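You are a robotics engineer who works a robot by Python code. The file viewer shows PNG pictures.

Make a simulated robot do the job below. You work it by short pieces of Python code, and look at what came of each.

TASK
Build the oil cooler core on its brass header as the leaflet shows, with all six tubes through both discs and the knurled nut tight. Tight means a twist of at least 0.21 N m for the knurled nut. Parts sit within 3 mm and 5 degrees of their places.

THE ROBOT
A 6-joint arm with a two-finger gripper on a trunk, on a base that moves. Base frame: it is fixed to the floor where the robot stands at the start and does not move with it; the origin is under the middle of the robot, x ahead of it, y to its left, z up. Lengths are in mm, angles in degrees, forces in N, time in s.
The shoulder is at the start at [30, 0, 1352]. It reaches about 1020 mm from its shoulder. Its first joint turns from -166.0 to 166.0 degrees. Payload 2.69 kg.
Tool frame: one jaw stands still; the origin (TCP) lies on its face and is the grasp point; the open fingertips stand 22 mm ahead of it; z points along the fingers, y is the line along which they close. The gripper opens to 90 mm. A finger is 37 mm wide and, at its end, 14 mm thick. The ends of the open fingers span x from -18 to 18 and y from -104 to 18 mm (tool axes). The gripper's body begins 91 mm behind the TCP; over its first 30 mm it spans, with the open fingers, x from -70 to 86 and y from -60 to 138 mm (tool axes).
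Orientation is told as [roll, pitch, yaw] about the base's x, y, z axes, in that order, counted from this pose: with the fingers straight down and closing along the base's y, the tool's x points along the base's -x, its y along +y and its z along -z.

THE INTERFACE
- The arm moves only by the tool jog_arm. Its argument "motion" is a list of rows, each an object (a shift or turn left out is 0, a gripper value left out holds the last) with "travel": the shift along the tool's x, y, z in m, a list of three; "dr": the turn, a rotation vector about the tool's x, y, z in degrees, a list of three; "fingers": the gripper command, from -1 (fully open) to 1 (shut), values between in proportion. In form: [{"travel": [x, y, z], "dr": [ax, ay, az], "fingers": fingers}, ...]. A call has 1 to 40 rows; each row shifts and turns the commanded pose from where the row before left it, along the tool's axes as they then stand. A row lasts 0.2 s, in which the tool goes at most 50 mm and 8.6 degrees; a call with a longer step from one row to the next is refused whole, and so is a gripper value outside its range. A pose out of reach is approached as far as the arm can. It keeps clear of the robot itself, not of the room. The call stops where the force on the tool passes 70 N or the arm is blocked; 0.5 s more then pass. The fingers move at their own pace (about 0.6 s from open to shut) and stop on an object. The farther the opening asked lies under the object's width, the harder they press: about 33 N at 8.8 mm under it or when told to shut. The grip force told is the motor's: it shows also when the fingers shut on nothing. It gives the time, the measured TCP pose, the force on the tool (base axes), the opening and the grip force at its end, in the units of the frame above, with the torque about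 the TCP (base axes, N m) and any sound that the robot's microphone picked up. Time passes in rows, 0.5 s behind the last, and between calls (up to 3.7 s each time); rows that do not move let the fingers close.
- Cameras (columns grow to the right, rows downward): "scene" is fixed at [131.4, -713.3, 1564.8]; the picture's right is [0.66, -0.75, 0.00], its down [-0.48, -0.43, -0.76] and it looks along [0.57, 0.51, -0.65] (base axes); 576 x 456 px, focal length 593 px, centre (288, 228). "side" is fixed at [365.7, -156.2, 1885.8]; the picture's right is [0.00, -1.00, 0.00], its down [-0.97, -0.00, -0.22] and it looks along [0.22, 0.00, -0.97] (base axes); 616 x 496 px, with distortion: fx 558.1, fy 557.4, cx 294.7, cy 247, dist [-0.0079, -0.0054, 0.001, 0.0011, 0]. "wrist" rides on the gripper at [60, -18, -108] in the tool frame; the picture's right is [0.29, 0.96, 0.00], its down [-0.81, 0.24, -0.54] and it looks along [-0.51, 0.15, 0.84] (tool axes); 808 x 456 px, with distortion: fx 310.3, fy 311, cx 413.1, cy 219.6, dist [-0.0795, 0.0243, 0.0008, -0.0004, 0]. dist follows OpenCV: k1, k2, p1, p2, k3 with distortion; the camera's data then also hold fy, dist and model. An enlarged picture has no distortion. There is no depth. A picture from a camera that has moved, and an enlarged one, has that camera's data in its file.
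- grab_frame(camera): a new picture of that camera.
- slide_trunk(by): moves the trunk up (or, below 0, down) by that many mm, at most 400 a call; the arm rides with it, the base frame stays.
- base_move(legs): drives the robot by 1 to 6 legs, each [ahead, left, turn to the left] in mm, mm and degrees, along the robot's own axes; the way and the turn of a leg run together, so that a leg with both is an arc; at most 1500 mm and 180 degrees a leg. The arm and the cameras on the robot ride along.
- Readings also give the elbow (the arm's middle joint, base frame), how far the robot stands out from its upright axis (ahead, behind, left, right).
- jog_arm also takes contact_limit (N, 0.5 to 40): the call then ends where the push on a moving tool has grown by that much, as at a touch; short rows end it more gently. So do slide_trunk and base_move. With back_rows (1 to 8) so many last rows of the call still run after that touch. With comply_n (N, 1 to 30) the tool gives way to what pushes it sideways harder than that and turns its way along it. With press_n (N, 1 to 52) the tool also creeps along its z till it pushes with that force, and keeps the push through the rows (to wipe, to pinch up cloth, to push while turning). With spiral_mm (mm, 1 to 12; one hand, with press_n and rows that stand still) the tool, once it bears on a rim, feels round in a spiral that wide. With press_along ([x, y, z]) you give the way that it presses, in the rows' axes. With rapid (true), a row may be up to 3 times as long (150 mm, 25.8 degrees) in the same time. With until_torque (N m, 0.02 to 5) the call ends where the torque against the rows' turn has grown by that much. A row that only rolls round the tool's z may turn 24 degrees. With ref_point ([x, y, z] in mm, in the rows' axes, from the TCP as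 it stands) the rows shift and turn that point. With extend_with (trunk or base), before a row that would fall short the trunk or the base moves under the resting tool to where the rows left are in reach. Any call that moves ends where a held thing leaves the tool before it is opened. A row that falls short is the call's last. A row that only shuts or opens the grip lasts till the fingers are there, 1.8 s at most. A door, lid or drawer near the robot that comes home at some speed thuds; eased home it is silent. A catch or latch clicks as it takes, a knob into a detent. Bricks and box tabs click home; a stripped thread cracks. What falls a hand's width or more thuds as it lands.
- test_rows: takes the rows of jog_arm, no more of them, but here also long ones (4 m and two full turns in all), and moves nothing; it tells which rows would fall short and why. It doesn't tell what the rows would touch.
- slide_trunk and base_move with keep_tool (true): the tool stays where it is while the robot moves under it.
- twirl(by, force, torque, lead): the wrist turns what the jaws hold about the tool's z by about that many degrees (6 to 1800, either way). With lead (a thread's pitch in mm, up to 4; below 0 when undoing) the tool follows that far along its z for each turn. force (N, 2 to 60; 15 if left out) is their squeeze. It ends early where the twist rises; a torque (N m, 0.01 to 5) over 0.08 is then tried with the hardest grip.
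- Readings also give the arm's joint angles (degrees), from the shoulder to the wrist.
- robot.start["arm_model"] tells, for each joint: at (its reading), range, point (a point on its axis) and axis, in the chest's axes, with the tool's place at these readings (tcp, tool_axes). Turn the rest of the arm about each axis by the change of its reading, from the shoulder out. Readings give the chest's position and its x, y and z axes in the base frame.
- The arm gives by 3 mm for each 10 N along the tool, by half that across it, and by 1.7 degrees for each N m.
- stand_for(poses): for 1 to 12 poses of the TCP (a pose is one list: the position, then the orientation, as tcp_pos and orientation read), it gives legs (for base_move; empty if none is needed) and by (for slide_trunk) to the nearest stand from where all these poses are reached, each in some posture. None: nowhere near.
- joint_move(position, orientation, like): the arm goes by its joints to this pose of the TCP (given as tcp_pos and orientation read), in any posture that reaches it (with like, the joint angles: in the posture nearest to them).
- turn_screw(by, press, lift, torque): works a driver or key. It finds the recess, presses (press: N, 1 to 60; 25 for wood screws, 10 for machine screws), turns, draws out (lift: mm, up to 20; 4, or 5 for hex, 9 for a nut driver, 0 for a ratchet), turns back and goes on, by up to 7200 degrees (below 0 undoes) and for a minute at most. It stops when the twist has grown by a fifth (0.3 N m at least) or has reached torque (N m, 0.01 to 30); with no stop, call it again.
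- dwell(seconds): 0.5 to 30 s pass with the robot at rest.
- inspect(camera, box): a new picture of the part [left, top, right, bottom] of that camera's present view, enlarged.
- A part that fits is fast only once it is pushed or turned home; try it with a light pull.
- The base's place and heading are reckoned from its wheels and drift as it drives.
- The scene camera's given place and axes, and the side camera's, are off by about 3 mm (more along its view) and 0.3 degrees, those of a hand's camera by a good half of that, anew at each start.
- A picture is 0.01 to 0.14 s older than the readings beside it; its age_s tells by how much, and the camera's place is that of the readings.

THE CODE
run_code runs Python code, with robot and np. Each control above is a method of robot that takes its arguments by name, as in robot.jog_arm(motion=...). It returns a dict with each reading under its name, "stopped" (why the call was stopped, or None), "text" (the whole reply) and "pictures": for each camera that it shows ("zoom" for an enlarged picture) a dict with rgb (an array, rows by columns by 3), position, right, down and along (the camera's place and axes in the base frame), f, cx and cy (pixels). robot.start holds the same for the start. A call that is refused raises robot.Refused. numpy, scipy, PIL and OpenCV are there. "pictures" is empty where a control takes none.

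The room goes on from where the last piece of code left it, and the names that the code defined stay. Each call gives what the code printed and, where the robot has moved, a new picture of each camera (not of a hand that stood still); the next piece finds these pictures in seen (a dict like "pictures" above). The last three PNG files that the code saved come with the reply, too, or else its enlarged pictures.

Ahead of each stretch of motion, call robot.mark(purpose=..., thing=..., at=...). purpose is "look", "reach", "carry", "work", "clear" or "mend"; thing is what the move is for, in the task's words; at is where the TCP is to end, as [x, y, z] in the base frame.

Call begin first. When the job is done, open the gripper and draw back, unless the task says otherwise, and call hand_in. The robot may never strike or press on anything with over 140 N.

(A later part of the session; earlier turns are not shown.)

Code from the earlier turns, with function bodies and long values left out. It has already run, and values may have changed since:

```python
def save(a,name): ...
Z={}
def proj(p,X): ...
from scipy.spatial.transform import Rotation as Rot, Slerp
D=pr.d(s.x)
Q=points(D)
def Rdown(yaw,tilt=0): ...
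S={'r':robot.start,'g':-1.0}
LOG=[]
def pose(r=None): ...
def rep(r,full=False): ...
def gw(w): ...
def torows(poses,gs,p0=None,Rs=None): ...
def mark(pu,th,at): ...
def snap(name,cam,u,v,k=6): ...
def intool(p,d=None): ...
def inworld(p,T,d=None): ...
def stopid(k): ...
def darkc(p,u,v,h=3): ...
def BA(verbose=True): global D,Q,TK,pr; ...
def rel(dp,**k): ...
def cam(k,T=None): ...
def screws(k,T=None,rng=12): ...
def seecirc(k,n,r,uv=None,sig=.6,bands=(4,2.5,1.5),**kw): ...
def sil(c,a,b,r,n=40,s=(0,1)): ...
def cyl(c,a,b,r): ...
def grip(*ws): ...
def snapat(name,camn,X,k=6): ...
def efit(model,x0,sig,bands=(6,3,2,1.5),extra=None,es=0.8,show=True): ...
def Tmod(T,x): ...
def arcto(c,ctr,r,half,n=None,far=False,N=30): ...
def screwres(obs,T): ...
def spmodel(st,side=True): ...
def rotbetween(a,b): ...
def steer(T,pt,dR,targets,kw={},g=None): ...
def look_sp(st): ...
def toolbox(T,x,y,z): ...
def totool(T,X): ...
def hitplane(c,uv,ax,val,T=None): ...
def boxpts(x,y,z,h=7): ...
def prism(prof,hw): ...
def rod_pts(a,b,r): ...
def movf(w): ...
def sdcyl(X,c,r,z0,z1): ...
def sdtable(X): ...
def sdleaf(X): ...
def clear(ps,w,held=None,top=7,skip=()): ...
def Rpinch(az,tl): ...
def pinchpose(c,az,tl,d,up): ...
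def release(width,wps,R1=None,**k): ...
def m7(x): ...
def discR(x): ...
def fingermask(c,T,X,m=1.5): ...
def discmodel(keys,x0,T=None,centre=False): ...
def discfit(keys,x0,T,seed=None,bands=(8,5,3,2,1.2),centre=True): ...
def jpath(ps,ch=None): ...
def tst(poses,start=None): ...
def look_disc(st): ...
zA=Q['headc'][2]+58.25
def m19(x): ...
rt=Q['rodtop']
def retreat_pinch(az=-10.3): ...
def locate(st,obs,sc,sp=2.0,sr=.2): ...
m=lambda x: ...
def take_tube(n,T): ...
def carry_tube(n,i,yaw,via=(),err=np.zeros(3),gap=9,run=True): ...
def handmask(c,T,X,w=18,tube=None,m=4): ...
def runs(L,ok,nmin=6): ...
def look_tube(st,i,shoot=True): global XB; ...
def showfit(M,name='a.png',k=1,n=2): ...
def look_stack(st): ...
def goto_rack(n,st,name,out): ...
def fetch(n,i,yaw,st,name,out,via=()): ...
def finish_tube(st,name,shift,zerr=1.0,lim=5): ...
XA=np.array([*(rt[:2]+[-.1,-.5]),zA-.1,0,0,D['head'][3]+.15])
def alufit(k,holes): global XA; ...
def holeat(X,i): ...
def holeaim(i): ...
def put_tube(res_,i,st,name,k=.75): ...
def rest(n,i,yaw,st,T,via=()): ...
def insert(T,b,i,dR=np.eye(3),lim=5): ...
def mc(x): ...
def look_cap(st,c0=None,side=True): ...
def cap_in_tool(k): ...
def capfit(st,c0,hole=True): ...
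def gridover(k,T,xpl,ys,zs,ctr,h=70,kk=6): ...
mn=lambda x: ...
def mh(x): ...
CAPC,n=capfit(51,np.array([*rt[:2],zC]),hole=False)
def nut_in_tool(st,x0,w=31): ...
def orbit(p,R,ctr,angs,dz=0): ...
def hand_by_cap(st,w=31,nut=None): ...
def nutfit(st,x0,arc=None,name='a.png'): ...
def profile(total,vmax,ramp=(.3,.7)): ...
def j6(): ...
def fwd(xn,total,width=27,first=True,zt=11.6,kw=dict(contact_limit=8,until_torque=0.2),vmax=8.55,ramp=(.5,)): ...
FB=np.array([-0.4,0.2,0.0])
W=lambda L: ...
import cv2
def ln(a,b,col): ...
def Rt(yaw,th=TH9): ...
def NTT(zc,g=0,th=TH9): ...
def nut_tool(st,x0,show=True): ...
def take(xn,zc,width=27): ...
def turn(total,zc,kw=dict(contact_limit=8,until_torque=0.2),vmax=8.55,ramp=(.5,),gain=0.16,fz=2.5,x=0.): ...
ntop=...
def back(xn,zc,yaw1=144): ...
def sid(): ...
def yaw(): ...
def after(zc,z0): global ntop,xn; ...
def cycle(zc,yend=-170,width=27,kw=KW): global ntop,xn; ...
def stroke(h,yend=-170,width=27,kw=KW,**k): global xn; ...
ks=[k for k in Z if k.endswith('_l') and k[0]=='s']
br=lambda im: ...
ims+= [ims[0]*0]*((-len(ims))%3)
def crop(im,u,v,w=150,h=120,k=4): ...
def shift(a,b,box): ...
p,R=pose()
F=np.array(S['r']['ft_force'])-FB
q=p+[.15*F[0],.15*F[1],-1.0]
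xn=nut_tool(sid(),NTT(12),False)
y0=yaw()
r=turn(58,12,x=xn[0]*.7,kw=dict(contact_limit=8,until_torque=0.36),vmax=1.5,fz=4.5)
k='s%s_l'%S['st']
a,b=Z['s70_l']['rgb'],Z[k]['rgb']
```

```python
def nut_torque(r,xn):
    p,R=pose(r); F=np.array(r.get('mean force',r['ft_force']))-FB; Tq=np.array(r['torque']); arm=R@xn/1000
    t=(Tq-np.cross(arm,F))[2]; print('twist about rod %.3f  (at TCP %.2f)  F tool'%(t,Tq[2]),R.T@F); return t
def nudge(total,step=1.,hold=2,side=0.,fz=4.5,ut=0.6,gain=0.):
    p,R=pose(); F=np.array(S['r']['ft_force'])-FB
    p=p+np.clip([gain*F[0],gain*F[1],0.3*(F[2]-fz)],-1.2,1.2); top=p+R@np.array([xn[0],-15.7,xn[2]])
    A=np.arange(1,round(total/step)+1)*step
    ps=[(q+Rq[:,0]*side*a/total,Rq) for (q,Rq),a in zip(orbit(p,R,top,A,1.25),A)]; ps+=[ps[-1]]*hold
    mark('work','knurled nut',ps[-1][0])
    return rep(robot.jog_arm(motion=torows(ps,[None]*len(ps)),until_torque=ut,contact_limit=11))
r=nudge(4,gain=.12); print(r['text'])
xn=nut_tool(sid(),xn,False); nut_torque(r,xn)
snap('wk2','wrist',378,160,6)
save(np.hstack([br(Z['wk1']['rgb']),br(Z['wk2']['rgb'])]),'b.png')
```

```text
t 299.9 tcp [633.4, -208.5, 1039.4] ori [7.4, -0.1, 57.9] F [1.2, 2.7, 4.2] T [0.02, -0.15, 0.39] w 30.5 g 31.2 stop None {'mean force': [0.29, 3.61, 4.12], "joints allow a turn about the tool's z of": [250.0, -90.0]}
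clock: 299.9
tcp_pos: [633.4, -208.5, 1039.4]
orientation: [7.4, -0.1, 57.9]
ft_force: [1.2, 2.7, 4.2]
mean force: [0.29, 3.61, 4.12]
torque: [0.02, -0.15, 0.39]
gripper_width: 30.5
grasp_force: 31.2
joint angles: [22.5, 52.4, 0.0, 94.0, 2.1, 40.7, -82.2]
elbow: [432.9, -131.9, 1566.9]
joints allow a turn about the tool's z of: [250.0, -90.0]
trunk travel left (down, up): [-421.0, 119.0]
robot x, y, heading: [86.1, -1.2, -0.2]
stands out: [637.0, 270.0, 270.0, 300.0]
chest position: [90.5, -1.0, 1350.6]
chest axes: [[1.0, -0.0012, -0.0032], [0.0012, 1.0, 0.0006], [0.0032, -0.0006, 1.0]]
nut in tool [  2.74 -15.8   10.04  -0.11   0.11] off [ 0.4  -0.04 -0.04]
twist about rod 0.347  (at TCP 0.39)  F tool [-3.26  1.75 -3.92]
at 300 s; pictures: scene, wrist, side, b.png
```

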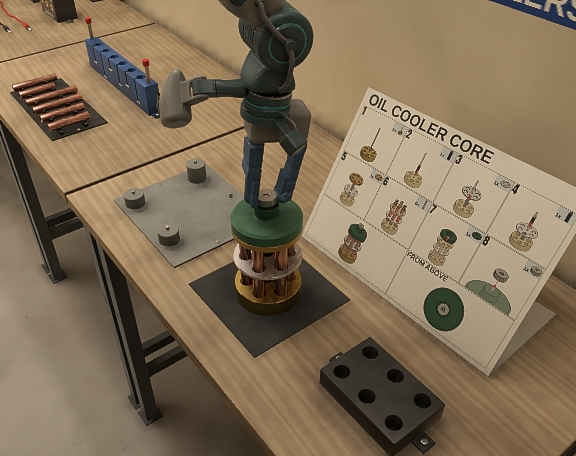

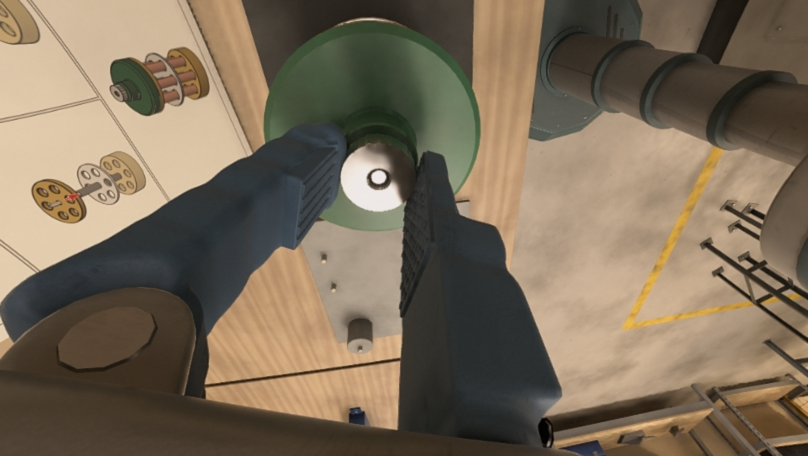

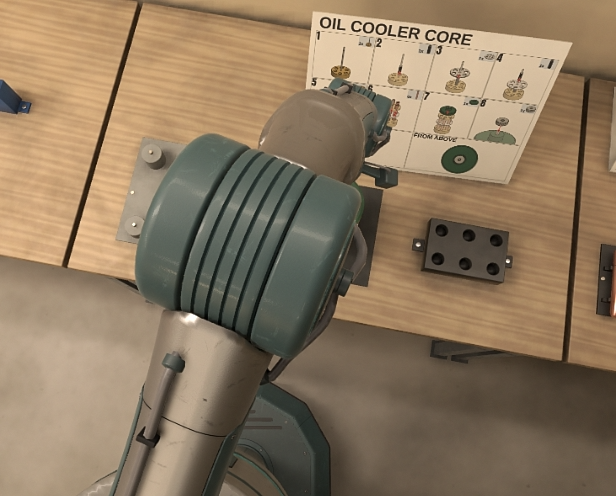

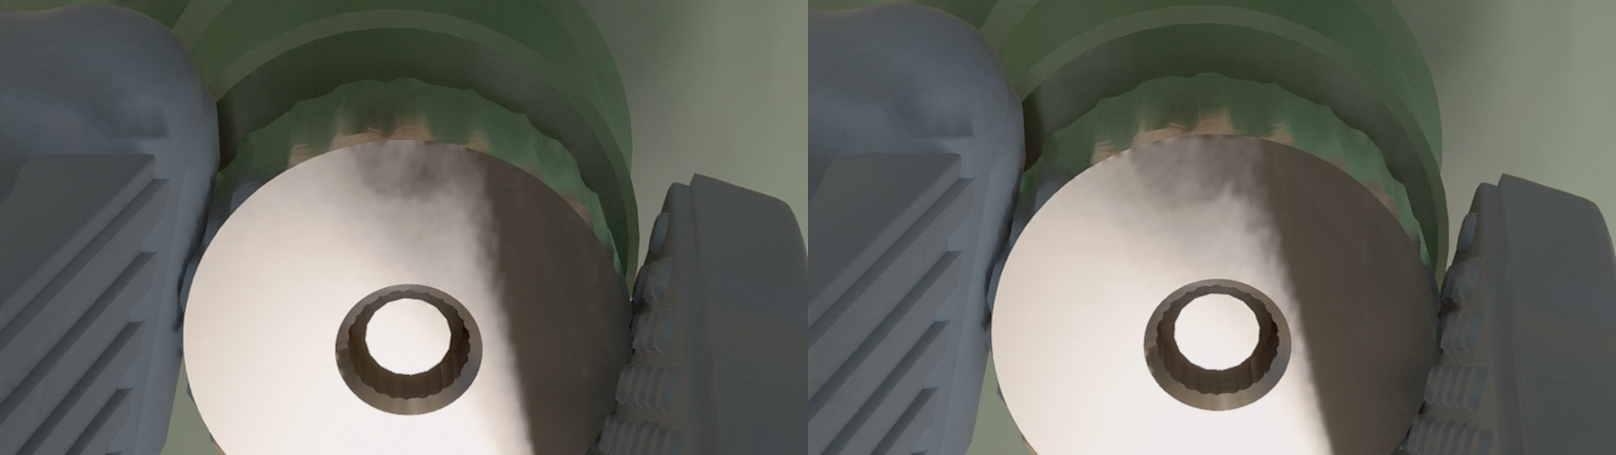

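```python
p,R=pose(); F=np.array(S['r']['mean force'])-FB
p0=p+[.1*F[0],.1*F[1],1.2]
out=R[:,1].copy(); out[2]=0; out/=np.linalg.norm(out)
end=np.array([545.,-205.,1175.]); Re=Rdown(yaw())
ps=[(p0,R),(p0,R),(p0+2.5*out+[0,0,3],R),(p0+4*out+[0,0,13],R)]; gs=[gw(28),gw(48),None,None]
a=ps[-1][0]; c1=a+[0,0,75]; sl=Slerp([0,1],Rot.from_matrix([R,Re]))
for t in (.14,.32,.52,.71,.86,.96,1.):
    ps.append(((1-t)**2*a+2*t*(1-t)*c1+t*t*end,sl(t).as_matrix())); gs.append(-1.)
print(tst(ps)); clear(ps[2:],48)
mark('clear','knurled nut',end)
r=rep(robot.jog_arm(motion=torows(ps,gs)),True)
st=sid(); snapat('s%s_r'%st,'scene',rt,6); ntop=nutfit(st,[rt[0],rt[1],1028.4],name='c.png'); print('nut top - rod top',ntop-rt,'nut top over cap',ntop[2]-CAPC[2])
snapat('s%s_l'%st,'scene',[*rt[:2],zA-25],6); snapat('sfin','scene',[*rt[:2],940],3)
a_,b_=Z['s70_l']['rgb'],Z['s%s_l'%st]['rgb']
save(np.vstack([np.hstack([Z['sfin']['rgb'],Z['leaf0']['rgb'],br(Z['s%s_r'%st]['rgb'])]),np.hstack([b_,np.clip(128+2*(a_.astype(int)-b_),0,255).astype(np.uint8),np.clip(128+2*(Z['s79_r']['rgb'].astype(int)-Z['s%s_r'%st]['rgb']),0,255).astype(np.uint8)])]),'a.png')
```

```text
every row is in reach
9 rows; [(10.5, ('fix', 'knob'), 0), (13.3, ('mov', 'knob'), 0), (16.7, ('fix', 'rod'), 0), (22.9, ('mov', 'rod'), 1), (25.4, ('mov', 'cap'), 0), (30.4, ('fix', 'cap'), 0), (45.4, ('mov', 'brass'), 0)]
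clock: 302.7
tcp_pos: [545.5, -205.3, 1175.1]
orientation: [0.1, -0.1, 57.5]
ft_force: [0.3, -0.5, 0.1]
torque: [-0.01, 0.04, -0.03]
gripper_width: 90.2
grasp_force: 0.0
joint angles: [25.5, 27.3, 0.0, 116.6, 0.1, 35.9, -83.1]
elbow: [314.4, -94.6, 1697.3]
joints allow a turn about the tool's z of: [250.0, -90.0]
trunk travel left (down, up): [-421.0, 119.0]
robot x, y, heading: [86.1, -1.3, -0.2]
stands out: [561.0, 270.0, 270.0, 289.0]
chest position: [88.0, -1.0, 1351.2]
chest axes: [[1.0, -0.0013, -0.0025], [0.0013, 1.0, 0.0011], [0.0025, -0.0011, 1.0]]
curves [(63, -0.12), (27, 0.32)]
x [ 645.89 -218.33 1028.37] sd [0.15 0.14 0.15]
nut top - rod top [ 0.05 -0.03  2.27] nut top over cap 15.912010682093296
at 303 s; pictures: scene, wrist, side, c.png, a.png
```

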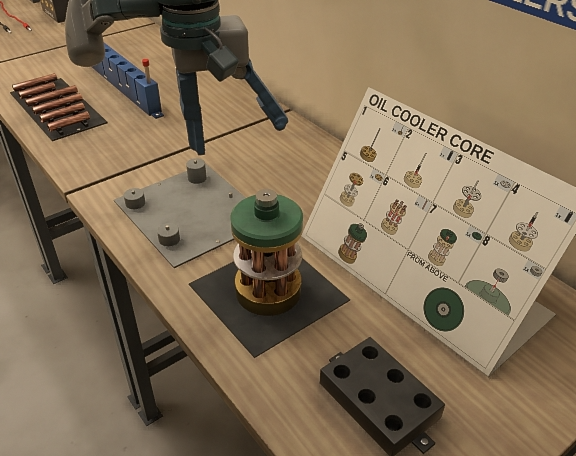

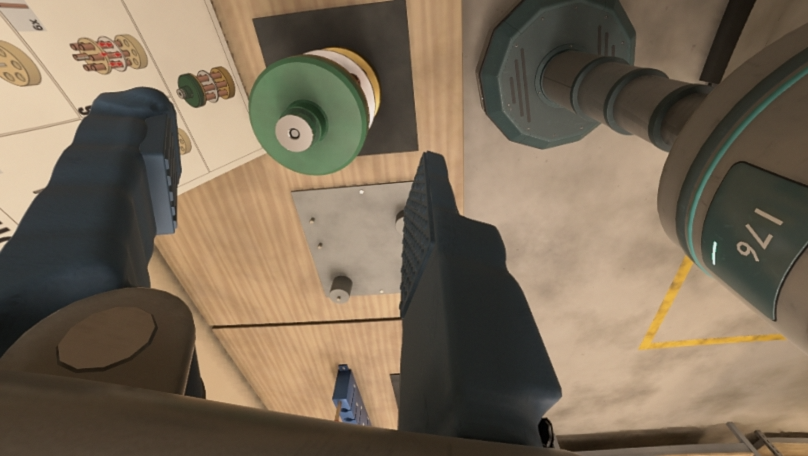

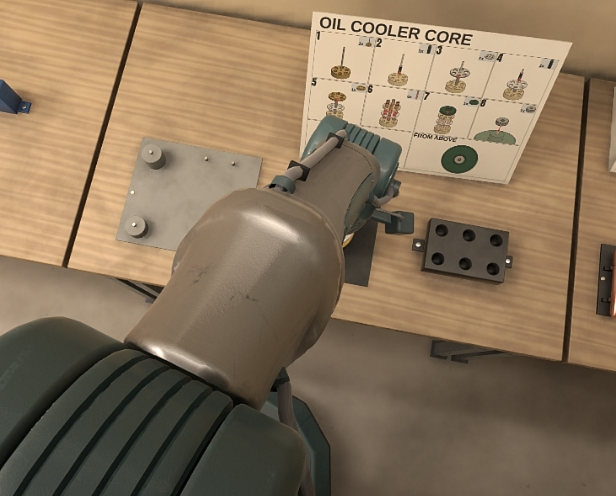

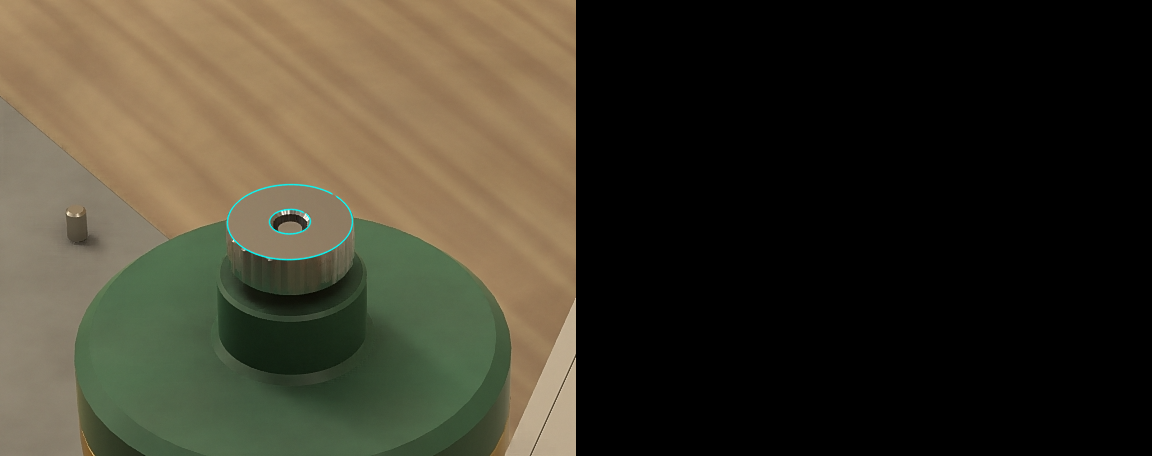

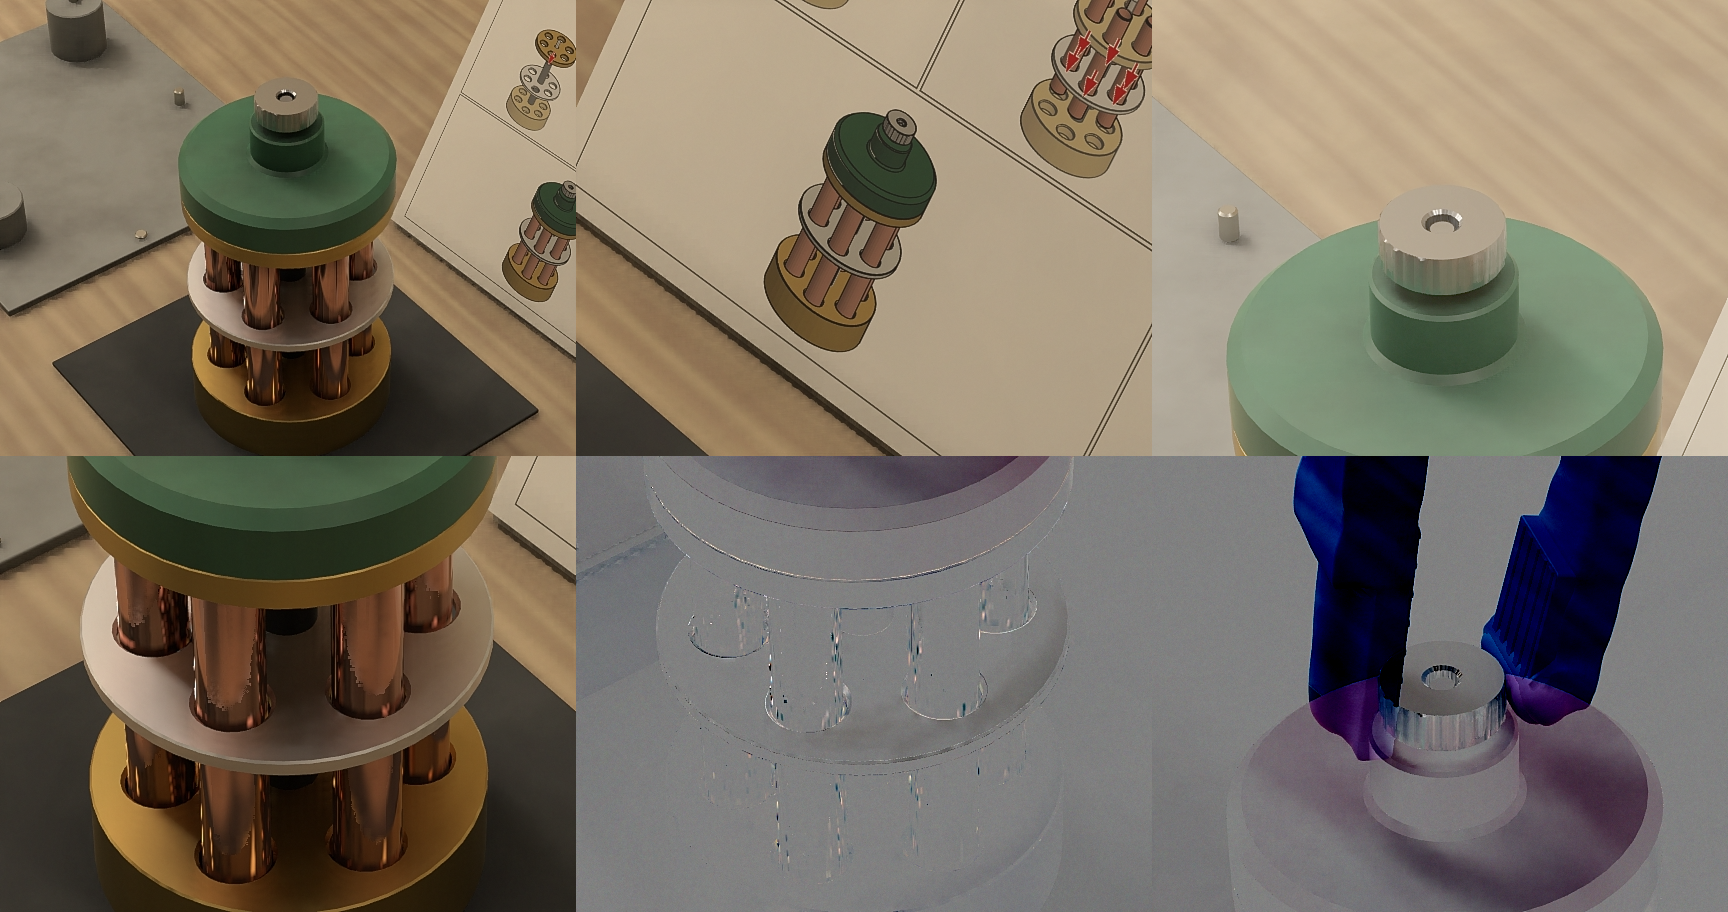

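```python
print({k:(np.round(v,1) if np.size(v)<8 else '..') for k,v in D.items() if isinstance(v,(np.ndarray,list,float))})
print({k:np.round(v,1) for k,v in Q.items() if np.size(v)<8})
pk=[l for l in LOG if 185<l['clock']<199 and l['grasp_force']>10 and 29<l['gripper_width']<32]
print('nut top on its stand ~',[round(l['tcp_pos'][2]+.9-10.35,1) for l in pk])
c=cam('s%s_l'%st)
hs=[(i,proj(c,(XA[:3]+D['Rp'][0]*np.array([np.cos(np.radians(XA[5]-60*(i-1))),np.sin(np.radians(XA[5]-60*(i-1))),0]))[None])[0]) for i in range(1,7)]
front=[i for i,uv in sorted(hs,key=lambda h:-h[1][1])[:2]]; alufit('s%s_l'%st,front)
A0=robot.start['pictures']['scene']['rgb']; A1=seen['scene']['rgb'] if 'scene' in seen else robot.grab_frame(camera='scene')['pictures']['scene']['rgb']
save(np.hstack([A0,A1,np.clip(128+(A0.astype(int)-A1),0,255).astype(np.uint8)]),'a.png')
snap('wleaf','wrist',200,88,6); save(Z['wleaf']['rgb'],'b.png')
print([ (l['clock'],{k:v for k,v in l.items() if 'sound' in k.lower() or 'heard' in k.lower()}) for l in LOG if any(w in l['text'].lower() for w in ('crack','thud','click','sound'))])
```

```text
{'scene': array([ 0.9,  1.1,  2.3,  0.1,  0.2, -0.3]), 'side': array([ 1.8, -0.1,  1.3, -0.1,  0. ,  0.1]), 'wrist': array([ 0.1,  0.3,  0.6, -0. , -0. ,  0.1]), 'head': array([ 645.8, -218.3,  851. ,   79.3]), 'alu': array([644.1, 149.8, 852.8,  96.3]), 'brass': array([617.9,  11.6, 858. ,  96.3]), 'Rp': array([36.1]), 'rodz': array([1026.1]), 'tA': array([ 632.7, -438.4]), 'tB': array([ 623. , -489.6]), 'tC': array([ 613.3, -540.9]), 'tD': array([ 577.5, -428. ]), 'tE': array([ 567.9, -479.2]), 'tF': array([ 558.2, -530.4]), 'sp1': array([787.8,  20.2]), 'sp2': array([777.6, -34. ]), 'tz': array([956.4]), 'spz': array([875.6]), 'nutc': array([742.8,  10.1, 838.9]), 'capc':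 array([786.9, 122.6, 888.1]), 'T0': array([-0.7, -0.3,  0.3, -0.1,  0. , -0. ]), 'T1': array([-0.4, -0. ,  0.1,  0.1,  0. , -0.1]), 'T2': array([ 0.5,  0.7, -0. ,  0.1,  0.1, -0. ]), 'T4': array([-0.4,  1. ,  0.6,  0.1,  0. ,  0. ]), 'T6': array([ 0.4, -0.6,  1.3, -0.1, -0.2, -0.1]), 'T15': array([-0.5,  0.2, -1.2,  0. , -0. ,  0.1]), 'T16': array([ 0.8,  0.6, -0.2,  0.1,  0. , -0.1]), 'k1': array([ -15.1,  -60.2, -127.5]), 'k2': array([-15.1, -60.3, -98.4]), 'k3': array([  15.1,  -60.1, -127.4]), 'k4': array([ 15.1, -60.2, -98.2]), 'led': array([   6.5,  -59.5, -111.8]), 'padN': array([16.1,  0.1, 20.5]), 'padNB': array([ 16.9,  -0. , -46.3]), 'padF': array([-15.4,  -0.1,  21.4])}
{'h1': array([ 652.5, -182.8,  851. ]), 'h2': array([ 679.9, -206.4,  851. ]), 'h3': array([ 673.2, -241.8,  851. ]), 'h4': array([ 639.1, -253.8,  851. ]), 'h5': array([ 611.8, -230.2,  851. ]), 'h6': array([ 618.5, -194.8,  851. ]), 'headc': array([ 645.8, -218.3,  851. ]), 'a1': array([640.1, 185.7, 852.8]), 'a2': array([673.2, 171.1, 852.8]), 'a3': array([677.1, 135.3, 852.8]), 'a4': array([648. , 113.9, 852.8]), 'a5': array([615. , 128.4, 852.8]), 'a6': array([611. , 164.3, 852.8]), 'aluc': array([644.1, 149.8, 852.8]), 'b1': array([613.9,  47.5, 858. ]), 'b2': array([647.,  33., 858.]), 'b3': array([650.9,  -2.9, 858. ]), 'b4': array([621.8, -24.3, 858. ]), 'b5': array([588.8,  -9.8, 858. ]), 'b6': array([584.8,  26.1, 858. ]), 'brassc': array([617.9,  11.6, 858. ]), 'rodtop': array([ 645.8, -218.3, 1026.1]), 'tA': array([ 632.7, -438.4,  956.4]), 'tB': array([ 623. , -489.6,  956.4]), 'tC': array([ 613.3, -540.9,  956.4]), 'tD': array([ 577.5, -428. ,  956.4]), 'tE': array([ 567.9, -479.2,  956.4]), 'tF': array([ 558.2, -530.4,  956.4]), 'sp1': array([787.8,  20.2, 875.6]), 'sp2': array([777.6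, -34. , 875.6]), 'nutc': array([742.8,  10.1, 838.9]), 'capc': array([786.9, 122.6, 888.1]), 'H1': array([ 653. , -182.6,  972.4]), 'H2': array([ 680.5, -206. ,  972.4]), 'H3': array([ 673.9, -241.5,  972.4]), 'H4': array([ 639.9, -253.5,  972.4]), 'H5': array([ 612.4, -230.1,  972.4]), 'H6': array([ 619. , -194.6,  972.4])}
nut top on its stand ~ [841.5]
alu [ 0.07 -0.49] 0.3
[]
at 303 s; pictures: a.png, b.png
```

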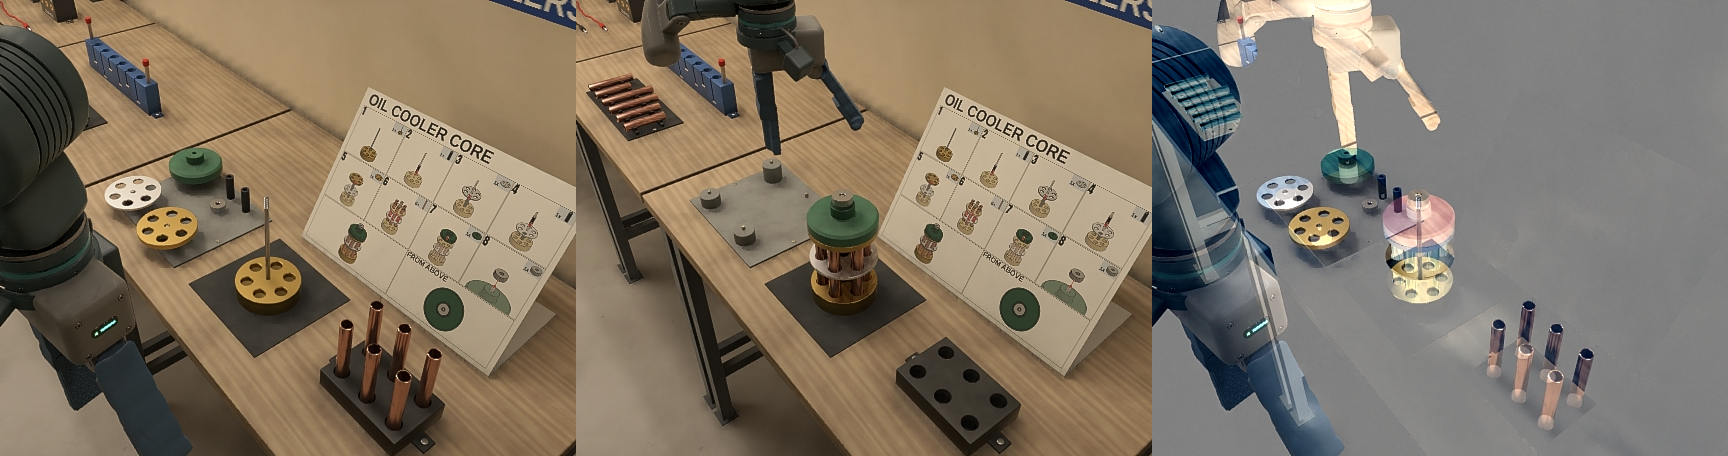

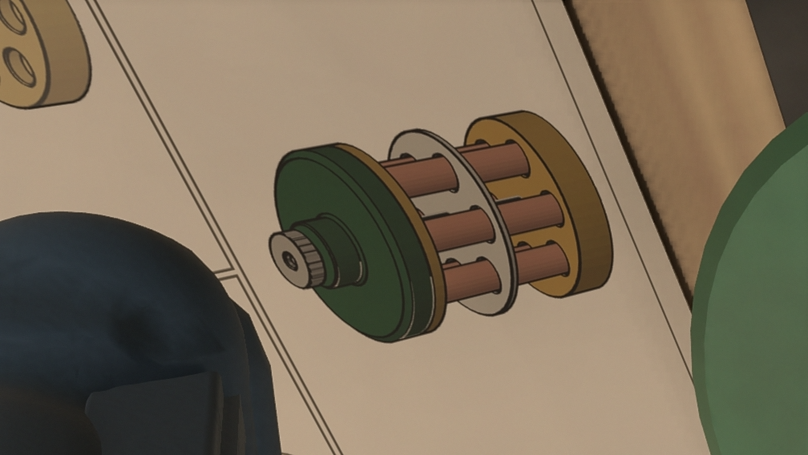

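Request:
hand_in()

```text
Handed in.
```

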